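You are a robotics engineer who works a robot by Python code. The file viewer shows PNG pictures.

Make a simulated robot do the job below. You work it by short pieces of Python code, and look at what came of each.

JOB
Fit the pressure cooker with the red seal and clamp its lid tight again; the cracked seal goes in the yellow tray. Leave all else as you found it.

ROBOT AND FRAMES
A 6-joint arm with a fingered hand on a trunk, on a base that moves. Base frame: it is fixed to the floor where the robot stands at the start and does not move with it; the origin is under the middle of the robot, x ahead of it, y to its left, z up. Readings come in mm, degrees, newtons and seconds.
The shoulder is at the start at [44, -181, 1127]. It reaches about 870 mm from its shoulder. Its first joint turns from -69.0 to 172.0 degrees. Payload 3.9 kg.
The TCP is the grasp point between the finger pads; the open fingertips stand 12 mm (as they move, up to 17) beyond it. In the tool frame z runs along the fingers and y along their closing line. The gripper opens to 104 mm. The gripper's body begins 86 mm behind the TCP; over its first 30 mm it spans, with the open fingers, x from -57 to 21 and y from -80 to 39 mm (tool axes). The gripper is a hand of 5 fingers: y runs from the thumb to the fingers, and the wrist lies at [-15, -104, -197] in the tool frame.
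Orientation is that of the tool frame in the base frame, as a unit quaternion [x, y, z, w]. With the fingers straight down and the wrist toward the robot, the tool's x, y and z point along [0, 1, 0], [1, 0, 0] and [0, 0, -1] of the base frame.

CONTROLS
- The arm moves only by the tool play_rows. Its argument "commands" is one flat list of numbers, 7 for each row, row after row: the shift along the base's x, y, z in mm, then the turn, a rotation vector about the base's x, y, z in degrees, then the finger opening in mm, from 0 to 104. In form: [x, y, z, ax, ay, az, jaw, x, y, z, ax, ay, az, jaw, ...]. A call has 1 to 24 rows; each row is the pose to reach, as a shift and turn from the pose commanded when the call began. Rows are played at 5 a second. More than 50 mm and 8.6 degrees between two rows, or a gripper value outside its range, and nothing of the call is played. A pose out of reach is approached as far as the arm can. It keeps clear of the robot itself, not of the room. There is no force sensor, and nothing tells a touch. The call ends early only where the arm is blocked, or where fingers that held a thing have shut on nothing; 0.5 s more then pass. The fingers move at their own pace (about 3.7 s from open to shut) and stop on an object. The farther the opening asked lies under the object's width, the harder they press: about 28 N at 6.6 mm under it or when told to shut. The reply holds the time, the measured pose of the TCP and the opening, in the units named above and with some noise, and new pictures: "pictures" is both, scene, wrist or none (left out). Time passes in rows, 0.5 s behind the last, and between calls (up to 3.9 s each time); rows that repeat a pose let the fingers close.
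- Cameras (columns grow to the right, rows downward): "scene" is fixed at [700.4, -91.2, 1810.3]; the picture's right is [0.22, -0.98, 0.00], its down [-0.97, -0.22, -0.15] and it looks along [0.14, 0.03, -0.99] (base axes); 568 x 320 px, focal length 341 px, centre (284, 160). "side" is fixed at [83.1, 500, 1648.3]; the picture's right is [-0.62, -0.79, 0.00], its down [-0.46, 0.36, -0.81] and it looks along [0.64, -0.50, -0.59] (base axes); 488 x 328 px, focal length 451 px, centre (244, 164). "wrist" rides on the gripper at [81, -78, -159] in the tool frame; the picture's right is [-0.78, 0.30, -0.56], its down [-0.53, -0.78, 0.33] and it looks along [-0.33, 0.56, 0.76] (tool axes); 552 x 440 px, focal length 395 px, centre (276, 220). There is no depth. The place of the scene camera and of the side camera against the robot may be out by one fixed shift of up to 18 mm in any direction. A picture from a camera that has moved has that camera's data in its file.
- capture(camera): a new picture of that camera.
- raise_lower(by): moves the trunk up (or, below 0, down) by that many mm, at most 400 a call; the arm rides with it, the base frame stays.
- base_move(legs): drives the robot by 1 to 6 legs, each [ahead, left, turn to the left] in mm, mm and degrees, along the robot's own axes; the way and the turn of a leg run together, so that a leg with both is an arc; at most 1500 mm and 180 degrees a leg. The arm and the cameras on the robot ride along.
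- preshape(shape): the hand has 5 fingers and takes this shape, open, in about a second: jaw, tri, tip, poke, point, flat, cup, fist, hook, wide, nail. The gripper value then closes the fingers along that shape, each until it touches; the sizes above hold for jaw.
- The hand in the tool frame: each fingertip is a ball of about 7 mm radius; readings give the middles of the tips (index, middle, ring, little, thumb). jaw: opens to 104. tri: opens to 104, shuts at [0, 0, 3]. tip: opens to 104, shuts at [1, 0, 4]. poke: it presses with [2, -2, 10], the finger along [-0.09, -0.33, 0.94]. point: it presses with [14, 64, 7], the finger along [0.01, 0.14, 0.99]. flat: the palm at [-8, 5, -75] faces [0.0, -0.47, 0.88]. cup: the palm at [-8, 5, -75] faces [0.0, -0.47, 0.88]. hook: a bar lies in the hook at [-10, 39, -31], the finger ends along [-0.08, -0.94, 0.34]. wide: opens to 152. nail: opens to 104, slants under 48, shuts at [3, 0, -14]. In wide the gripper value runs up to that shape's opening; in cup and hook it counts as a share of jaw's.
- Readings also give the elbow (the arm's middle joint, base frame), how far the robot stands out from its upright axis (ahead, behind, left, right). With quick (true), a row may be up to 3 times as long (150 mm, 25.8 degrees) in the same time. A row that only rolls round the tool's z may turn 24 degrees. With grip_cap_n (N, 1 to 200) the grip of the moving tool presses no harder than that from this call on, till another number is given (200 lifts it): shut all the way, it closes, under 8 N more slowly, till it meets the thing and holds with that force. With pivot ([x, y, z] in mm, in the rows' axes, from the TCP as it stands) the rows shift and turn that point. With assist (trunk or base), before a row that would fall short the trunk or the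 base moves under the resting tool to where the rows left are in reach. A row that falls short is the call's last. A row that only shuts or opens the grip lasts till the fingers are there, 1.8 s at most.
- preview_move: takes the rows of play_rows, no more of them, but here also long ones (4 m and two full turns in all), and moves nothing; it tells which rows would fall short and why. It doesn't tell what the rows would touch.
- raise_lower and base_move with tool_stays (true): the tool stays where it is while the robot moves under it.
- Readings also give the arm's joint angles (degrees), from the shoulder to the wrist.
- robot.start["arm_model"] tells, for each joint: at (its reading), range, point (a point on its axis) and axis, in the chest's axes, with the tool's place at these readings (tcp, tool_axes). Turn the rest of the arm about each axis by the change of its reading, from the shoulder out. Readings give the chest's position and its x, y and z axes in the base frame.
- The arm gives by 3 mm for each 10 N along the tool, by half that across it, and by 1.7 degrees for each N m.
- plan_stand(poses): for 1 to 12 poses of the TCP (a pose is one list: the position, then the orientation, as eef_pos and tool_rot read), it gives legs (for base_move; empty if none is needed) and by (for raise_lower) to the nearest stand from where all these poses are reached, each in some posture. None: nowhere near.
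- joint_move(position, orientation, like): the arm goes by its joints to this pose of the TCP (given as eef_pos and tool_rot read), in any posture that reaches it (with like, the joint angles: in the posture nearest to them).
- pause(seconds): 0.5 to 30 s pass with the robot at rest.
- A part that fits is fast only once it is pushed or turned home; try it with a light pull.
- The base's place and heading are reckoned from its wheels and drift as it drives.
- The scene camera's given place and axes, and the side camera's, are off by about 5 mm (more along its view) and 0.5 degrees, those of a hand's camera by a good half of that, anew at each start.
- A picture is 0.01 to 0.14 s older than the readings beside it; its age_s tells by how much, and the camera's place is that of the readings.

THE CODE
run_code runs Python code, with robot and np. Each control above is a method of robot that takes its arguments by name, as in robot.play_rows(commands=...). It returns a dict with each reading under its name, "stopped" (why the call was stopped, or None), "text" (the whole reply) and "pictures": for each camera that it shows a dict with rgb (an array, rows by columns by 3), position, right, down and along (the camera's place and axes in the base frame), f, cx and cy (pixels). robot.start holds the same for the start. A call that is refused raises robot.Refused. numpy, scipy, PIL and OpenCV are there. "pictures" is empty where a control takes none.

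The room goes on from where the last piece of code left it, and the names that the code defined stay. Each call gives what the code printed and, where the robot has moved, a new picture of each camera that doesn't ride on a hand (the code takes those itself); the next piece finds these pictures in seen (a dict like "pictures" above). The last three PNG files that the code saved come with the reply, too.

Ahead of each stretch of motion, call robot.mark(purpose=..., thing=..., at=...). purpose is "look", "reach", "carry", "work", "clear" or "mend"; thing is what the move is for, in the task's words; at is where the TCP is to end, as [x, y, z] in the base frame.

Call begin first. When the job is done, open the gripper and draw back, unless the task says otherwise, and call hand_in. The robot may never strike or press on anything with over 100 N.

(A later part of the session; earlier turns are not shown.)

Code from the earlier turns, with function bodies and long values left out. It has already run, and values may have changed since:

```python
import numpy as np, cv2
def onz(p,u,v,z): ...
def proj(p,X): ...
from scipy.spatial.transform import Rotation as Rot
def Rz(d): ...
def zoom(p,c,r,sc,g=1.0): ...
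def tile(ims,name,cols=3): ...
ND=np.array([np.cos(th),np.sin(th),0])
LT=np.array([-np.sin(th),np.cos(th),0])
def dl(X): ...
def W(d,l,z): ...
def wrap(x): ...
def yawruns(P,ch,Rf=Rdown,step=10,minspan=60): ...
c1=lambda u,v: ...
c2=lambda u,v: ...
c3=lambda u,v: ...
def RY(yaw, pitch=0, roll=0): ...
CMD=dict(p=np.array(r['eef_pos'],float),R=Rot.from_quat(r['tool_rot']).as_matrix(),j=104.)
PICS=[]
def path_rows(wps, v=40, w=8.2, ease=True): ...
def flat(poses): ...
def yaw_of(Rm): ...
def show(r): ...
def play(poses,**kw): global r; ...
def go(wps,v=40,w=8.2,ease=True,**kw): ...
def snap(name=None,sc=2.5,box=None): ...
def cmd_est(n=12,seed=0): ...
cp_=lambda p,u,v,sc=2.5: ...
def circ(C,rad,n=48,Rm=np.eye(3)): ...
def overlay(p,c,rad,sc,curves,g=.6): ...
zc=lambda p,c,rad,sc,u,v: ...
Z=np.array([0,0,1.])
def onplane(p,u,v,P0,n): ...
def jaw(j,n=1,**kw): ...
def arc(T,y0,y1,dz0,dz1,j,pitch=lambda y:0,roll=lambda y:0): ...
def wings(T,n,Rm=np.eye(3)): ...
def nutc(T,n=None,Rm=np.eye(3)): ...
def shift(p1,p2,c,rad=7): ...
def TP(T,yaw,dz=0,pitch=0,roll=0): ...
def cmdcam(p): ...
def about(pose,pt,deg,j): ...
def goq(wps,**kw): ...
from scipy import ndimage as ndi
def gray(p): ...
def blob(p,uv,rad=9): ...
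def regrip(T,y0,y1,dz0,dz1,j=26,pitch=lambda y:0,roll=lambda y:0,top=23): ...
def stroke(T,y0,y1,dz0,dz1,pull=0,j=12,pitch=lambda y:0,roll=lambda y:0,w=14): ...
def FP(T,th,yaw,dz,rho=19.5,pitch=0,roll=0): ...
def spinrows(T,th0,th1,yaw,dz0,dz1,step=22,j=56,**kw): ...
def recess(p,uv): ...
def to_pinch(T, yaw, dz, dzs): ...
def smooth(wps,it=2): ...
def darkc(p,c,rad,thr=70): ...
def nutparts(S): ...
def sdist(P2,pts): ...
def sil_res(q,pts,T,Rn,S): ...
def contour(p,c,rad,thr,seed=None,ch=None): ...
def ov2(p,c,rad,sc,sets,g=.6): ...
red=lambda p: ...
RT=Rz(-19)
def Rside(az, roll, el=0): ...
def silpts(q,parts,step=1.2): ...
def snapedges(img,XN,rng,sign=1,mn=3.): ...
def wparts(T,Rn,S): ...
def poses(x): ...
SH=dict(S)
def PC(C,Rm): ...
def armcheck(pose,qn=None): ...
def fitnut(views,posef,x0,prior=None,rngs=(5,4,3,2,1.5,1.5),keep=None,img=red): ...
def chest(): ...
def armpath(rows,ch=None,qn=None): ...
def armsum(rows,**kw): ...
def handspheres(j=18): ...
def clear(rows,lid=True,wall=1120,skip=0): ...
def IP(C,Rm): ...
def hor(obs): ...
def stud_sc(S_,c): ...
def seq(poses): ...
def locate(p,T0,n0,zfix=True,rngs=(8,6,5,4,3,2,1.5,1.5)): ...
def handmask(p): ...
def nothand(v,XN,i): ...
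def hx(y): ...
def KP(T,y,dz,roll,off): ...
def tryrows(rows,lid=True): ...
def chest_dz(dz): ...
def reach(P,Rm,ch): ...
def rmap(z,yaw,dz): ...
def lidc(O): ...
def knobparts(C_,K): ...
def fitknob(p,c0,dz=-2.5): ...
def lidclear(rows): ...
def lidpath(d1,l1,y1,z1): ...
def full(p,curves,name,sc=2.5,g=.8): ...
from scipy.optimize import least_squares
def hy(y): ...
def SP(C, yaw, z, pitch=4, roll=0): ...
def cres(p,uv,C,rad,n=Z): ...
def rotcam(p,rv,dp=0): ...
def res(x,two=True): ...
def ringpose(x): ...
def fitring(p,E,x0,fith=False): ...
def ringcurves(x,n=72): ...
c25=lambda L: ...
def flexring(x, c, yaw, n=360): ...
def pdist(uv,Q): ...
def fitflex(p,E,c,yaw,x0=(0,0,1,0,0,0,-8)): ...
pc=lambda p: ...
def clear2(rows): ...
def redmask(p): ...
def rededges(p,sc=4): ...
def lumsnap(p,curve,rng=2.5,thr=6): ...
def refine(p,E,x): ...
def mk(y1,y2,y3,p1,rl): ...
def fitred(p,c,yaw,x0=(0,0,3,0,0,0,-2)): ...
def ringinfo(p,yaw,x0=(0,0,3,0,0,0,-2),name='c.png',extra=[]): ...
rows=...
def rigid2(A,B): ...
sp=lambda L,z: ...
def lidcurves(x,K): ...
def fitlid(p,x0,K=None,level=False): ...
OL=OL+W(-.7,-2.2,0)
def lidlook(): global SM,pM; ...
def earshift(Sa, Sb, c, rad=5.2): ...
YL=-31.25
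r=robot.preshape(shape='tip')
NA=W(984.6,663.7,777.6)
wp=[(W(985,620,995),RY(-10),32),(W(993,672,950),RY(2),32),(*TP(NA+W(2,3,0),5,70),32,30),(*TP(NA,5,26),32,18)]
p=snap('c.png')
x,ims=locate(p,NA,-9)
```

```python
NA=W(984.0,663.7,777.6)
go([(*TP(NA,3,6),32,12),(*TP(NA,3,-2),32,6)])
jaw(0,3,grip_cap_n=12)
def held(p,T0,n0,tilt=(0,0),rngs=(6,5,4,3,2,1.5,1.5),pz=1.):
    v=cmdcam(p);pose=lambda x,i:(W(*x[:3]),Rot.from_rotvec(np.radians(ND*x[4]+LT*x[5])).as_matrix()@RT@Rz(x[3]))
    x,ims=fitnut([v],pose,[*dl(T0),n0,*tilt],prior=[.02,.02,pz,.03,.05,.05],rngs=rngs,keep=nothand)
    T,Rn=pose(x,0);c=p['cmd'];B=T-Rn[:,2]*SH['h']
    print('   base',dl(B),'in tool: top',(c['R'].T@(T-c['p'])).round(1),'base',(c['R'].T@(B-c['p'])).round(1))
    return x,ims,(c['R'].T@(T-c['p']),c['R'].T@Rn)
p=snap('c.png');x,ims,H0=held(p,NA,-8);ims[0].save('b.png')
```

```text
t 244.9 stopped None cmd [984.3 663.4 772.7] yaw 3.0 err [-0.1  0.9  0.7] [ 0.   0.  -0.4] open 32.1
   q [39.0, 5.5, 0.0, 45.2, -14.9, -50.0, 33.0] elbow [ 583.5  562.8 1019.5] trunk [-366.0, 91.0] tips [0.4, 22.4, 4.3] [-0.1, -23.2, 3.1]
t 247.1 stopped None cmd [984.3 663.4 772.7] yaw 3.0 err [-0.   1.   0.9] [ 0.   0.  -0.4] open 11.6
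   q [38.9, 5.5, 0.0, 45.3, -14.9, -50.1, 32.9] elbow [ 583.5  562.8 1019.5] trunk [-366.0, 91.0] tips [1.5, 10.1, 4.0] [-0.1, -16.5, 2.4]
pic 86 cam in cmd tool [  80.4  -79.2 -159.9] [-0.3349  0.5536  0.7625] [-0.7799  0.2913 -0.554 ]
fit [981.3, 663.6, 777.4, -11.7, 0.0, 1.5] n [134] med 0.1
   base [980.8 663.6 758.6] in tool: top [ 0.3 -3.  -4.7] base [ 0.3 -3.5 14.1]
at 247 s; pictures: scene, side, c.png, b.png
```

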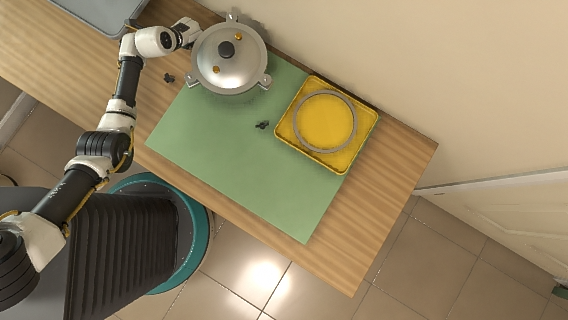

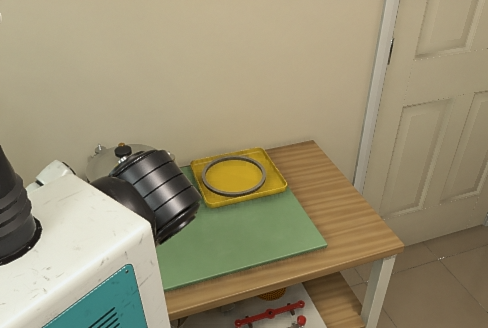

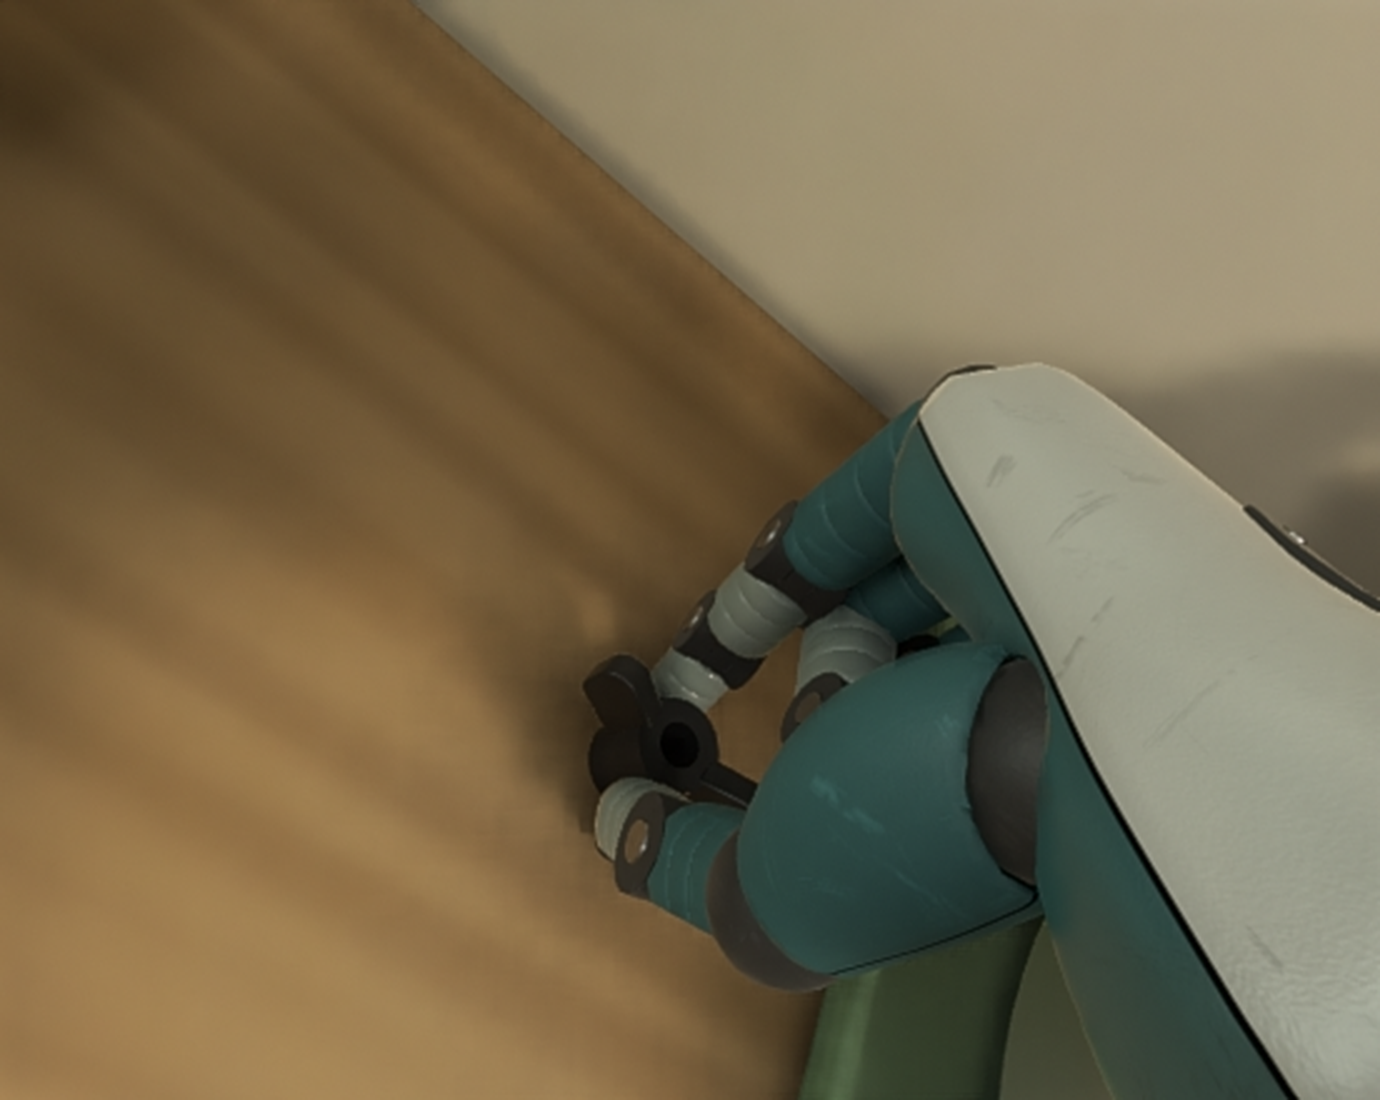

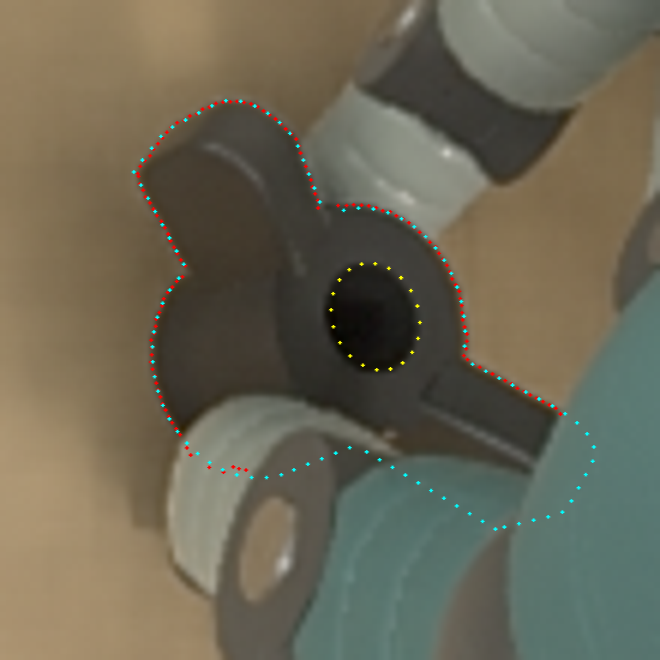

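```python
def NP(B,Rm,H):return B-Rm@(H[0]-H[1][:,2]*SH['h']),Rm
def predicted(H):
    T=CMD['p']+CMD['R']@H[0];Rn=CMD['R']@H[1];ax=Rn[:,2];rv=np.cross(Z,ax);s_=np.linalg.norm(rv);rv=rv/max(s_,1e-9)*np.arctan2(s_,ax[2])
    R0=RT.T@Rot.from_rotvec(-rv).as_matrix()@Rn;return T,np.degrees(np.arctan2(R0[1,0],R0[0,0])),np.degrees([rv@ND,rv@LT])
SA=W(1066.3,540.3,930.3)
robot.mark(purpose='carry',thing='far wing nut',at=NP(SA-Z*13,RY(-30),H0)[0].tolist())
wp=[(*TP(NA+W(2,3,0),3,50),0,18),(W(993,670,940),RY(0),0,36),(W(1020,620,985),RY(-14),0,36),(*NP(SA+W(-3,4,42),RY(-29),H0),0,28),(*NP(SA+Z*14,RY(-30),H0),0,14)]
rows=path_rows(smooth(wp));tryrows(rows)
play(rows);p=snap('c.png');x,ims,H1=held(p,*predicted(H0));tile([ims[0],overlay(cmdcam(p),proj(cmdcam(p),SA+Z*10),55,6,[circ(SA,4,24),circ(SA-Z*18.6,16.3,48)])],'b.png',2)
```

```text
15 {'pot': (24, 23), 'wall': (9, 3), 'floor': (10, 0), 'dome': (46, 5), 'lugs': (36, 0)} maxerr 0.0 q [60, 16, 0, 37, -19, -72, 51] elbow [ 667.  540. 1122.] fore [ 957.  630. 1127.] wrist [ 971.  577. 1156.] minq5 50 dq [3. 2. 0. 6. 1. 6. 4.] q2max 16.0 every row is in reach
fingertips at the last pose, as now be
t 250.5 stopped None cmd [1069.2  538.3  958.4] yaw -30.0 err [0.4 0.3 0.4] [-0.2 -0.2 -0.3] open 11.6
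   q [58.4, 16.2, 0.0, 40.4, -19.8, -73.9, 51.2] elbow [ 665.8  538.9 1114. ] trunk [-366.0, 91.0] tips [1.5, 10.1, 4.0] [-0.1, -16.5, 2.4]
pic 87 cam in cmd tool [  82.4  -78.7 -158.5] [-0.3381  0.5574  0.7582] [-0.7771  0.2891 -0.5591]
fit [1066.9, 539.8, 962.6, -45.1, 0.6, 1.0] n [143] med 0.11
   base [1066.6  540.   943.8] in tool: top [ 0.2 -2.7 -4.2] base [ 0.3 -3.1 14.6]
at 251 s; pictures: scene, side, c.png, b.png
```

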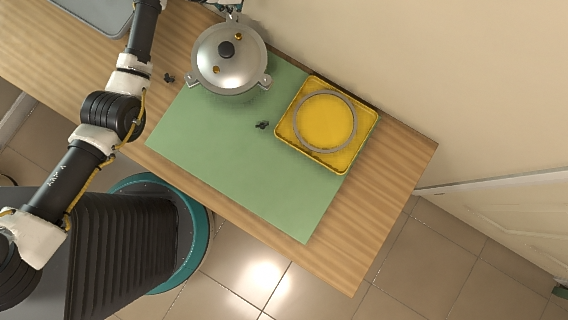

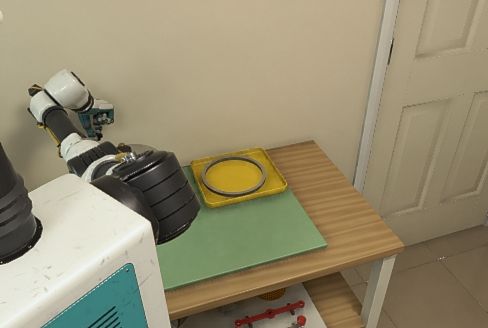

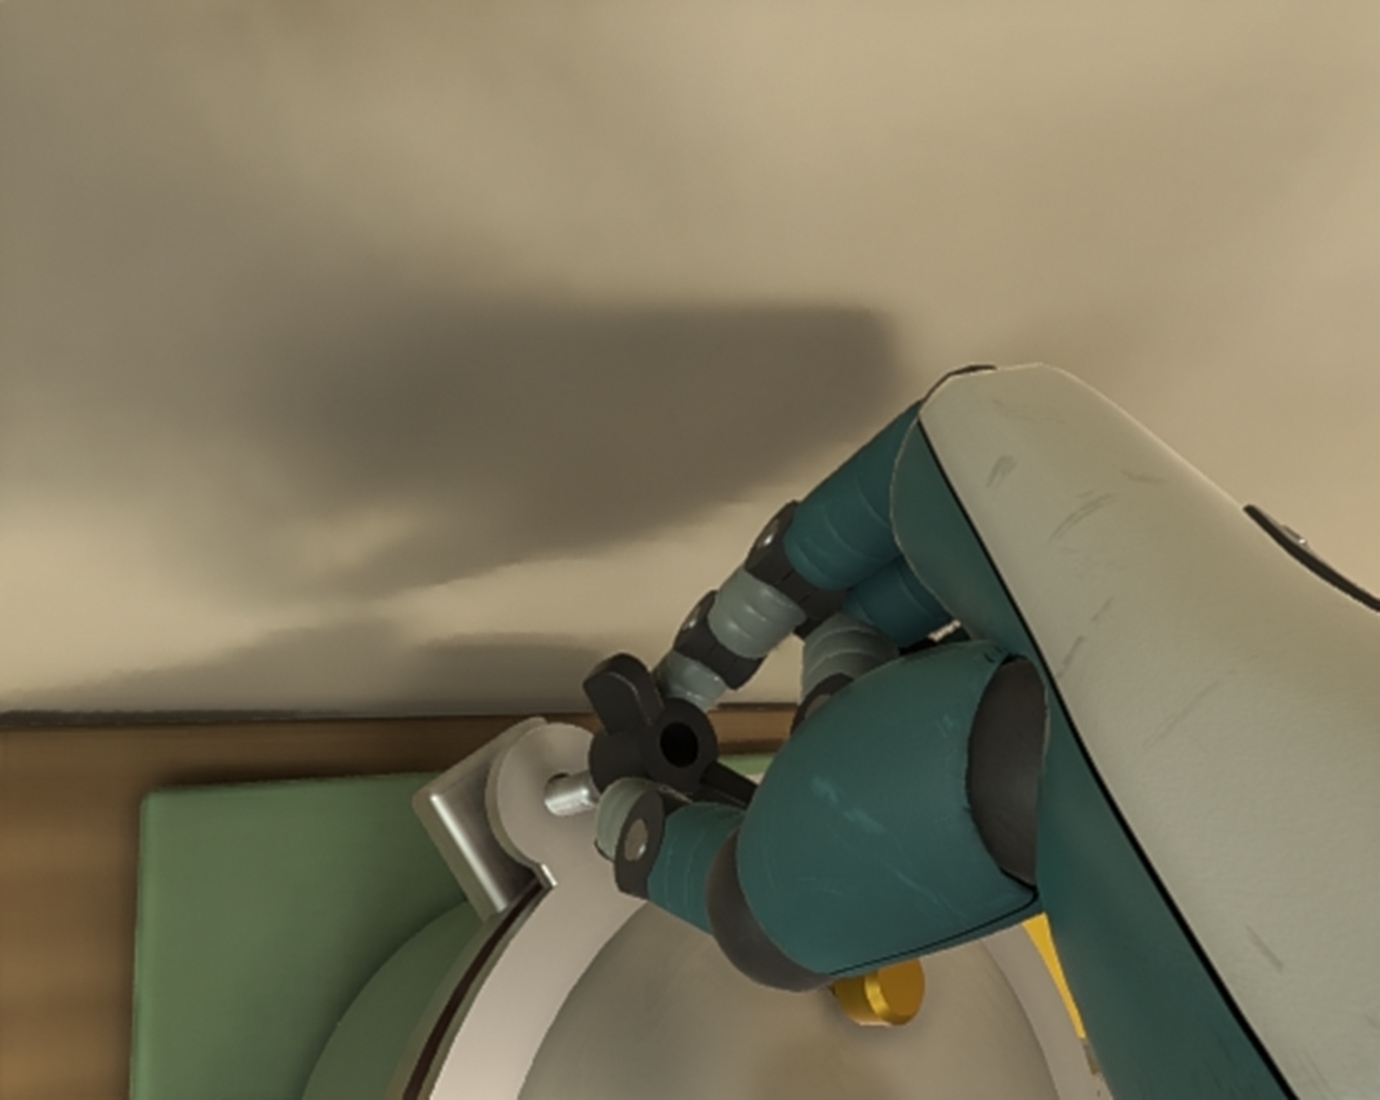

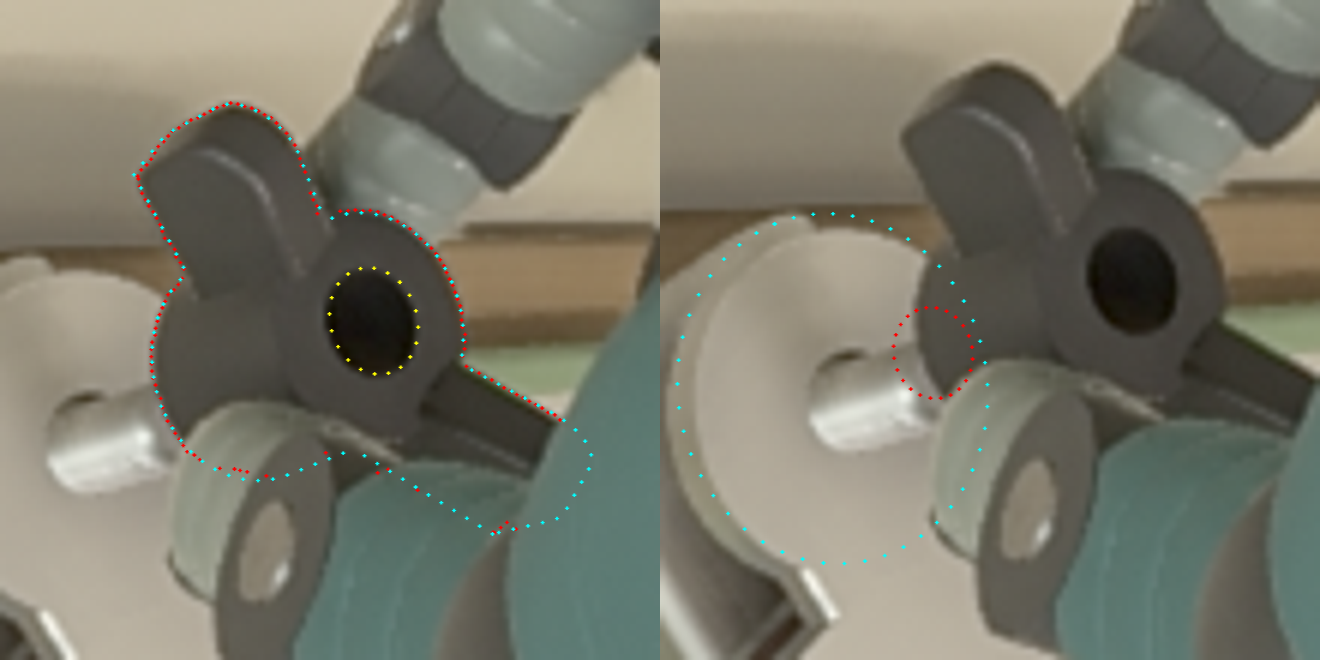

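```python
def fitstud(p,S0,az,zear=None,arc_=(-60,110),show=True):
    # ear outline (about azimuth az) at height zear, then the stud's own outline
    v=cmdcam(p);zear=zear or S0[2]-18.6;x=dl(S0)[:2].astype(float)
    for rng in(4,3,2,1.5):
        cv=np.array([W(*x,zear)+hy(az+t)*16.45 for t in np.linspace(*arc_,40)]);e,o,g=lumsnap(v,cv,rng);e=e[nothand(v,e,0)&(g>5)]
        x=least_squares(lambda x:cres(v,e,W(*x,zear),16.45),x,loss='cauchy',f_scale=.5).x
    S=W(*x,zear+18.6);print('ear',dl(S))
    return S,ov2(v,proj(v,S-Z*10),40,9,[e,proj(v,circ(S,4,24)),proj(v,circ(S-Z*18.6,4,24)),proj(v,circ(S-Z*18.6,16.45,48))])
v=cmdcam(p);c=np.round(proj(v,SA+Z*10)).astype(int);S0=onz(*zc(v,c,55,6,850-660,402),912)+Z*18.6;print(dl(S0))
S,im=fitstud(p,S0,30,912,(-50,110));im.save('b.png')
```

```text
[1064.7  539.4  930.6]
ear [1064.7  538.8  930.6]
at 251 s; pictures: b.png
```

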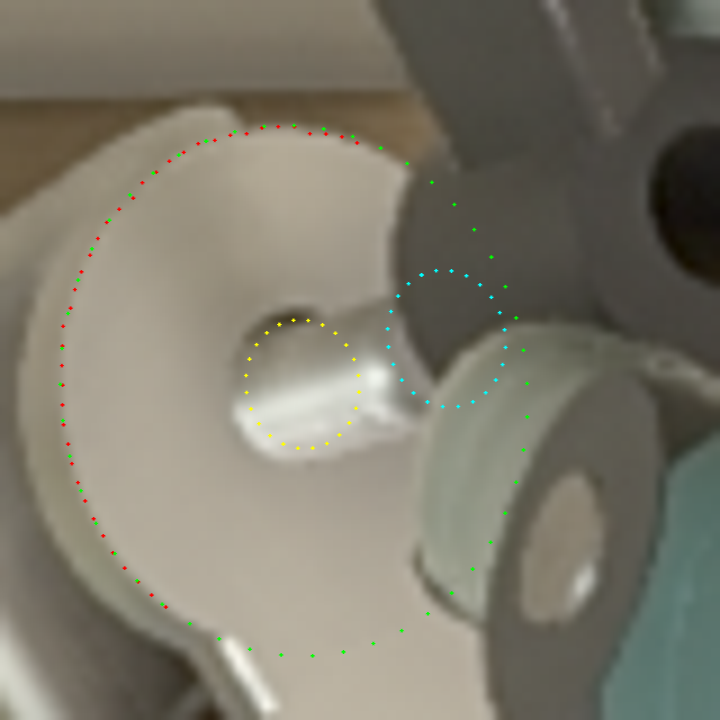

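```python
SA=W(1064.4,538.9,930.3)
play([(*NP(SA+Z*dz,RY(-30),H1),0) for dz in(8,3,0,-2.5,-4.5)])
p=snap();x,ims,H2=held(p,*predicted(H1));S,im=fitstud(p,SA,30,912,(0,110));tile([ims[0],im.resize((660,660))],'b.png',2)
```

```text
t 251.8 stopped None cmd [1067.   537.1  940.4] yaw -30.0 err [ 0.9  0.3 -0.3] [-0.2 -0.2 -0.1] open 11.6
   q [56.7, 16.1, 0.0, 39.9, -19.8, -72.1, 52.2] elbow [ 660.6  536.8 1109.8] trunk [-366.0, 91.0] tips [1.5, 10.1, 4.0] [-0.1, -16.5, 2.4]
pic 88 cam in cmd tool [  82.2  -78.8 -157.7] [-0.3374  0.5568  0.759 ] [-0.7771  0.2903 -0.5585]
fit [1064.8, 538.7, 944.5, -45.4, 0.5, 0.9] n [144] med 0.1
   base [1064.5  538.9  925.7] in tool: top [ 0.3 -2.7 -4.1] base [ 0.3 -3.  14.7]
ear [1064.7  541.   930.6]
at 252 s; pictures: scene, side, b.png
```

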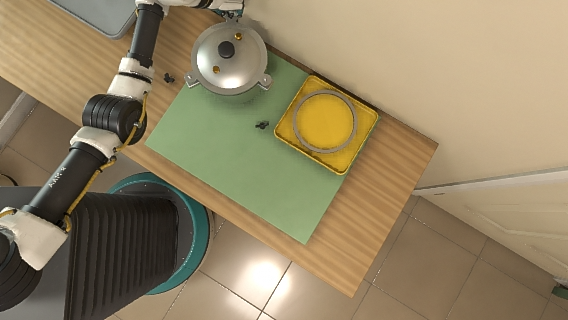

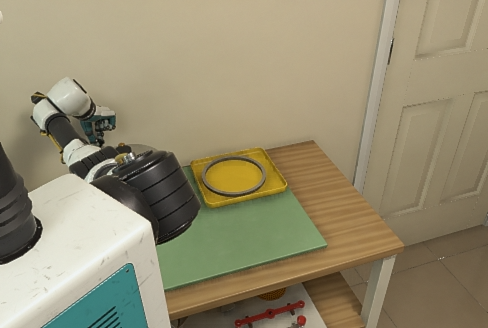

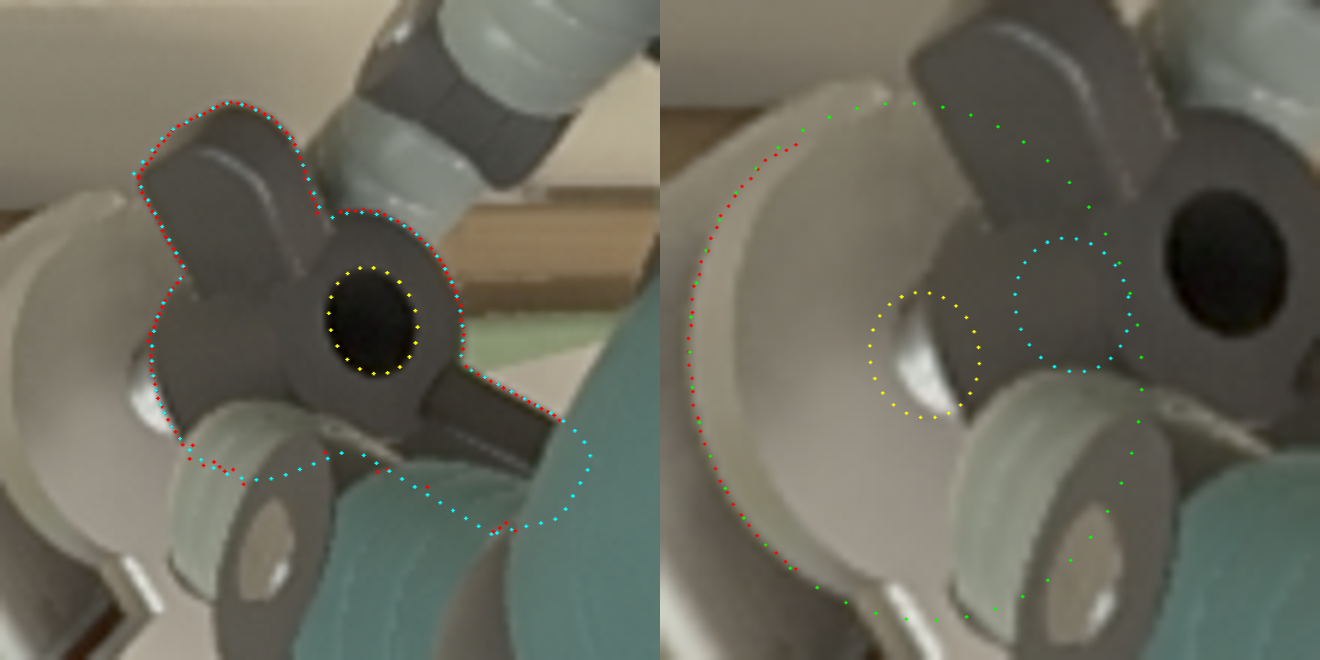

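```python
SA=W(1064.4,538.6,930.3)
play([(*NP(SA+Z*dz,RY(-30),H1),0) for dz in(-8,-11.5,-14)])
p=snap();x,ims,H2=held(p,*predicted(H1));tile([ims[0],zoom(p,(262,300),55,6,.5)],'b.png',2)
```

```text
t 252.7 stopped None cmd [1067.   536.8  930.9] yaw -30.0 err [0.  1.2 1.4] [-0.2 -0.3 -0.1] open 11.6
   q [56.4, 16.0, 0.0, 38.9, -20.0, -70.8, 52.9] elbow [ 658.8  536.7 1106.5] trunk [-366.0, 91.0] tips [1.5, 10.1, 4.0] [-0.1, -16.5, 2.4]
pic 89 cam in cmd tool [  82.5  -79.6 -159.5] [-0.3354  0.5583  0.7588] [-0.7783  0.2896 -0.5571]
fit [1064.7, 538.5, 935.2, -45.5, 0.7, -0.4] n [147] med 0.13
   base [1064.8  538.7  916.5] in tool: top [ 0.3 -2.8 -4.3] base [ 0.6 -2.8 14.5]
at 253 s; pictures: scene, side, b.png
```

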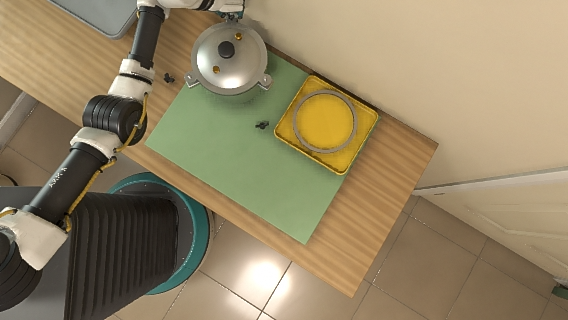

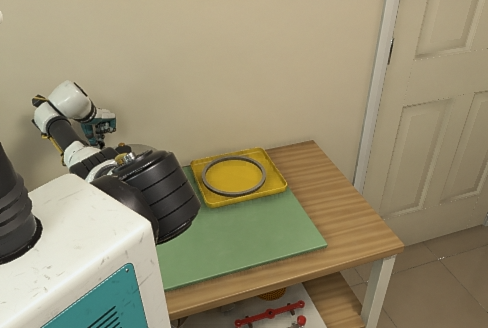

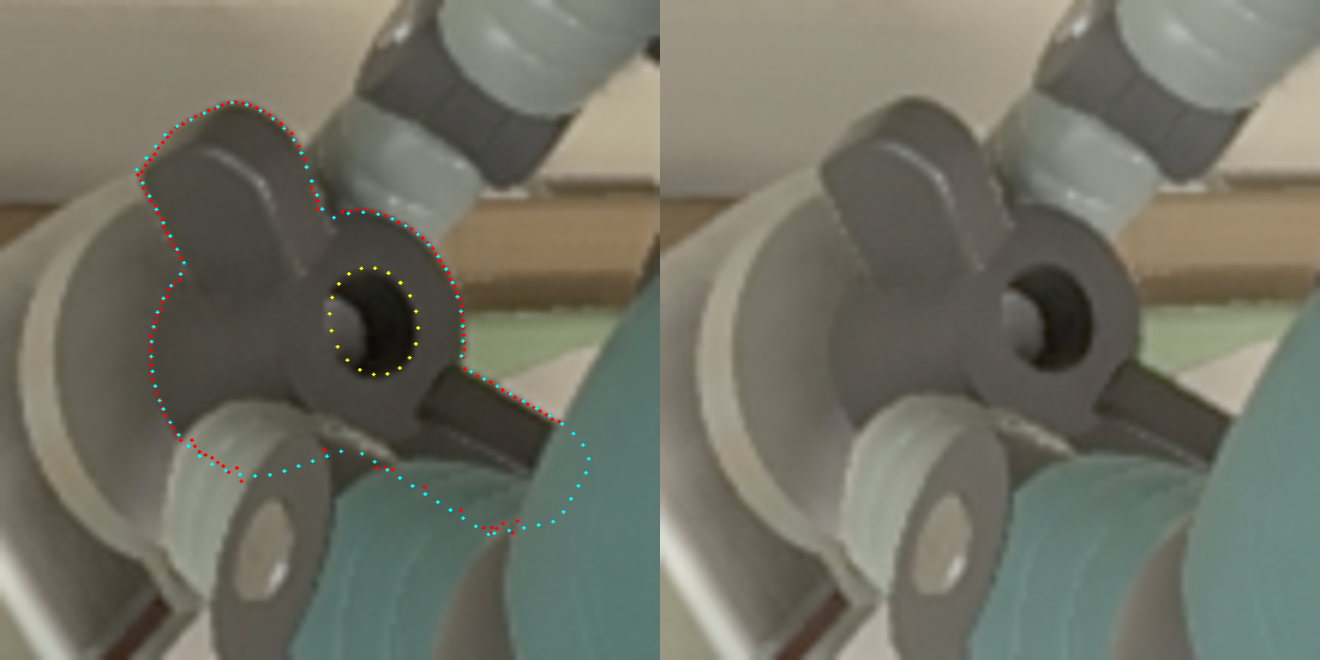

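```python
def FPj(T,th,yaw,dz,rho,iy,roll=0):
    Rm=RY(yaw,0,roll);return T+hy(th)*rho+Z*(dz-1.5)-Rm@np.array([.5,iy,4.3]),Rm
def from_pinch(T,yaw,dz,roll=0):
    # open, back off, and start the clockwise circle; ends at yaw-90
    return [(CMD['p'],CMD['R'],34)]+[(*FPj(T,yaw-a_,yaw,dz+z_,rho,iy,roll),56) for a_,z_,rho,iy in((8,-4,24,26),(30,-1.5,22.5,29),(60,0,21.5,32),(90,0,20.5,34.5))]
TA=W(1064.7,538.7,930.5)
robot.mark(purpose='work',thing='far wing nut',at=FP(TA,-120,-30,0,20.5)[0].tolist())
rows=from_pinch(TA,-30,5.5)+spinrows(TA,-120,-120-540,-30,5.5,3.5,step=30,rho=20.5)
tryrows(rows)
play(rows,grip_cap_n=200)
p=snap('c.png');zoom(p,tuple(np.round(proj(cmdcam(p),TA)).astype(int)),55,8,.5).save('b.png')
```

```text
23 {'pot': (10, 5), 'wall': (9, 2), 'floor': (147, 0), 'dome': (10, 5), 'lugs': (9, 0)} maxerr 0.0 q [54, 13, 0, 45, -22, -76, 54] elbow [ 647.  552. 1089.] fore [ 930.  664. 1104.] wrist [ 946.  613. 1134.] minq5 69 dq [4. 1. 0. 7. 1. 4. 1.] q2max 17.0 every row is in reach
fingertips at the last pose, as now be
t 259.4 stopped None cmd [1044.4  573.5  936.8] yaw -30.0 err [1.7 0.3 0.3] [-0.1 -0.  -0.1] open 56.7
   q [53.5, 12.4, 0.0, 46.4, -22.2, -76.3, 54.1] elbow [ 644.6  553.7 1087. ] trunk [-366.0, 91.0] tips [0.0, 35.4, 3.5] [-0.5, -34.8, 2.7]
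pic 90 cam in cmd tool [  81.   -77.  -159.3] [-0.335   0.5582  0.759 ] [-0.7782  0.2904 -0.557 ]
at 259 s; pictures: scene, side, c.png, b.png
```

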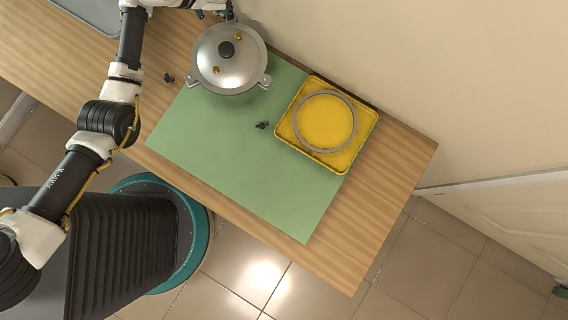

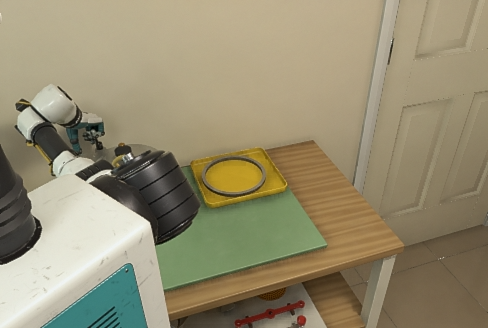

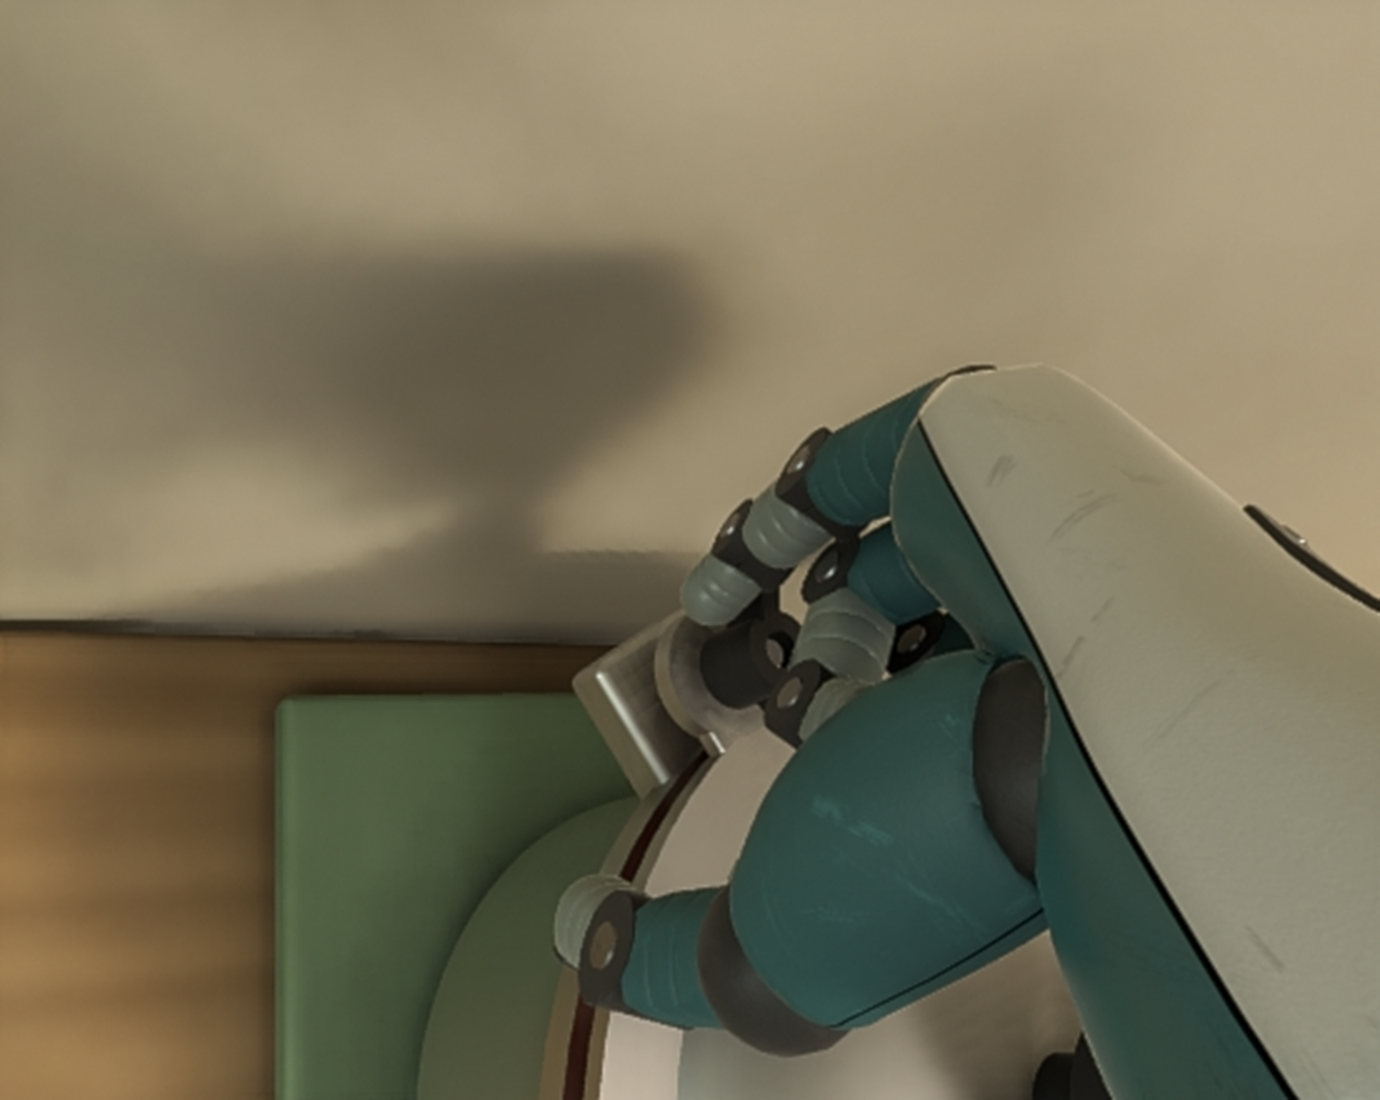

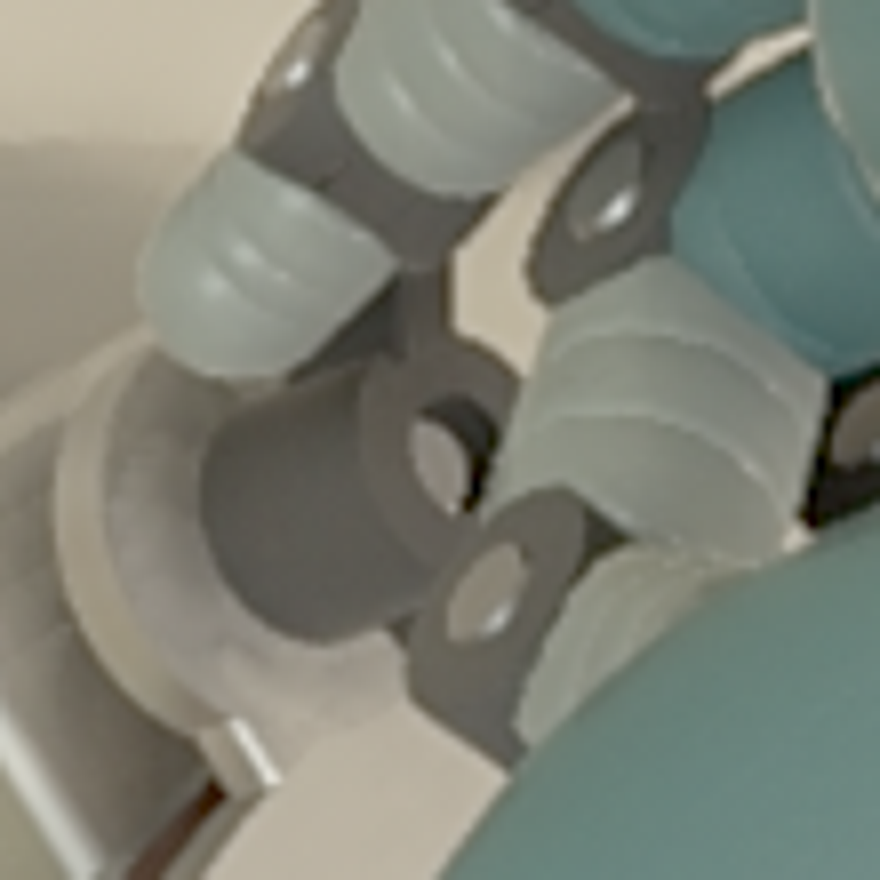

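```python
def rec(p,T0,name=None):
    # depth of the stud's top in the bore, from the dark crescent along the picture of the vertical
    v=cmdcam(p);g=gray(p);c=proj(v,T0);k=8;R_=14
    yy,xx=np.mgrid[-R_:R_:.25,-R_:R_:.25];u0,v0=c
    I=ndi.map_coordinates(g,[yy+v0,xx+u0],order=3)
    d=v['along']+((xx+u0-v['cx'])/v['f'])[...,None]*v['right']+((yy+v0-v['cy'])/v['f'])[...,None]*v['down']
    def rad(C):X=v['position']+d*((C[2]-v['position'][2])/d[...,2])[...,None];return np.linalg.norm((X-C)[...,:2],axis=-1)
    sg=lambda t:1/(1+np.exp(-t/.13))
    def model(x):
        S=T0+W(x[0],x[1],0);rb=rad(S+Z*x[2]);b=sg(4.2-rb);s=sg(3.35-rad(S));A=np.stack([1-b,b*(1-s),b*s],-1);w=sg(6.8-rb)
        co=np.linalg.lstsq((A*w[...,None]).reshape(-1,3),(I*w).ravel(),rcond=None)[0];return ((A@co-I)*w).ravel()/np.sqrt(w.sum()),co
    best=min((least_squares(lambda x:model(x)[0],[a_,b_,h]) for a_,b_ in((0,0),(1.2,0),(-1.2,0),(0,1.2),(0,-1.2)) for h in(1,4)),key=lambda s:s.cost);x=best.x;S=T0+W(x[0],x[1],0)
    print('stud',dl(S),'recess %.2f'%x[2],model(x)[1].round(),round(best.cost,1))
    return S,x[2],ov2(v,proj(v,S),30,11,[proj(v,circ(S,3.35,16)),proj(v,circ(S+Z*x[2],4.2,16))],.5)
i1=rec(PICS[89],TA-Z)[2];i2=rec(PICS[90],TA)[2]
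play(spinrows(TA,-660,-1200,-30,3.3,1.3,step=30,rho=20.5))
p=snap('c.png');S,h,i3=rec(p,TA);x,ims=locate(p,S+Z*h,-60);tile([i1,i2,i3,ims[0]],'b.png',2)
```

```text
stud [1072.2  539.4  929.5] recess -8.48 [30. 28. 40.] 1.6
stud [1063.7  538.4  930.5] recess -3.64 [28. 35. 72.] 42.0
t 263.6 stopped None cmd [1023.9  538.   934.6] yaw -30.0 err [-0.9 -1.  -0.3] [-0.2 -0.2 -0.3] open 56.8
   q [45.3, 16.0, 0.0, 60.3, -17.8, -81.7, 51.6] elbow [ 631.9  516.8 1052.9] trunk [-366.0, 91.0] tips [-1.2, 35.8, 4.1] [1.3, -35.4, 3.1]
pic 91 cam in cmd tool [  80.3  -78.6 -158. ] [-0.3359  0.5569  0.7596] [-0.7778  0.2909 -0.5572]
code135:8: RuntimeWarning: overflow encountered in exp
  sg=lambda t:1/(1+np.exp(-t/.13))
stud [991.5 639.6 930.5] recess 151.77 [27.  0.  0.] 0.0
fit [991.8, 639.9, 1082.5, -60.2] n [207] med 0.6
   by reported camera [ 991.6  640.9 1082.5]
at 264 s; pictures: scene, side, c.png, b.png
```

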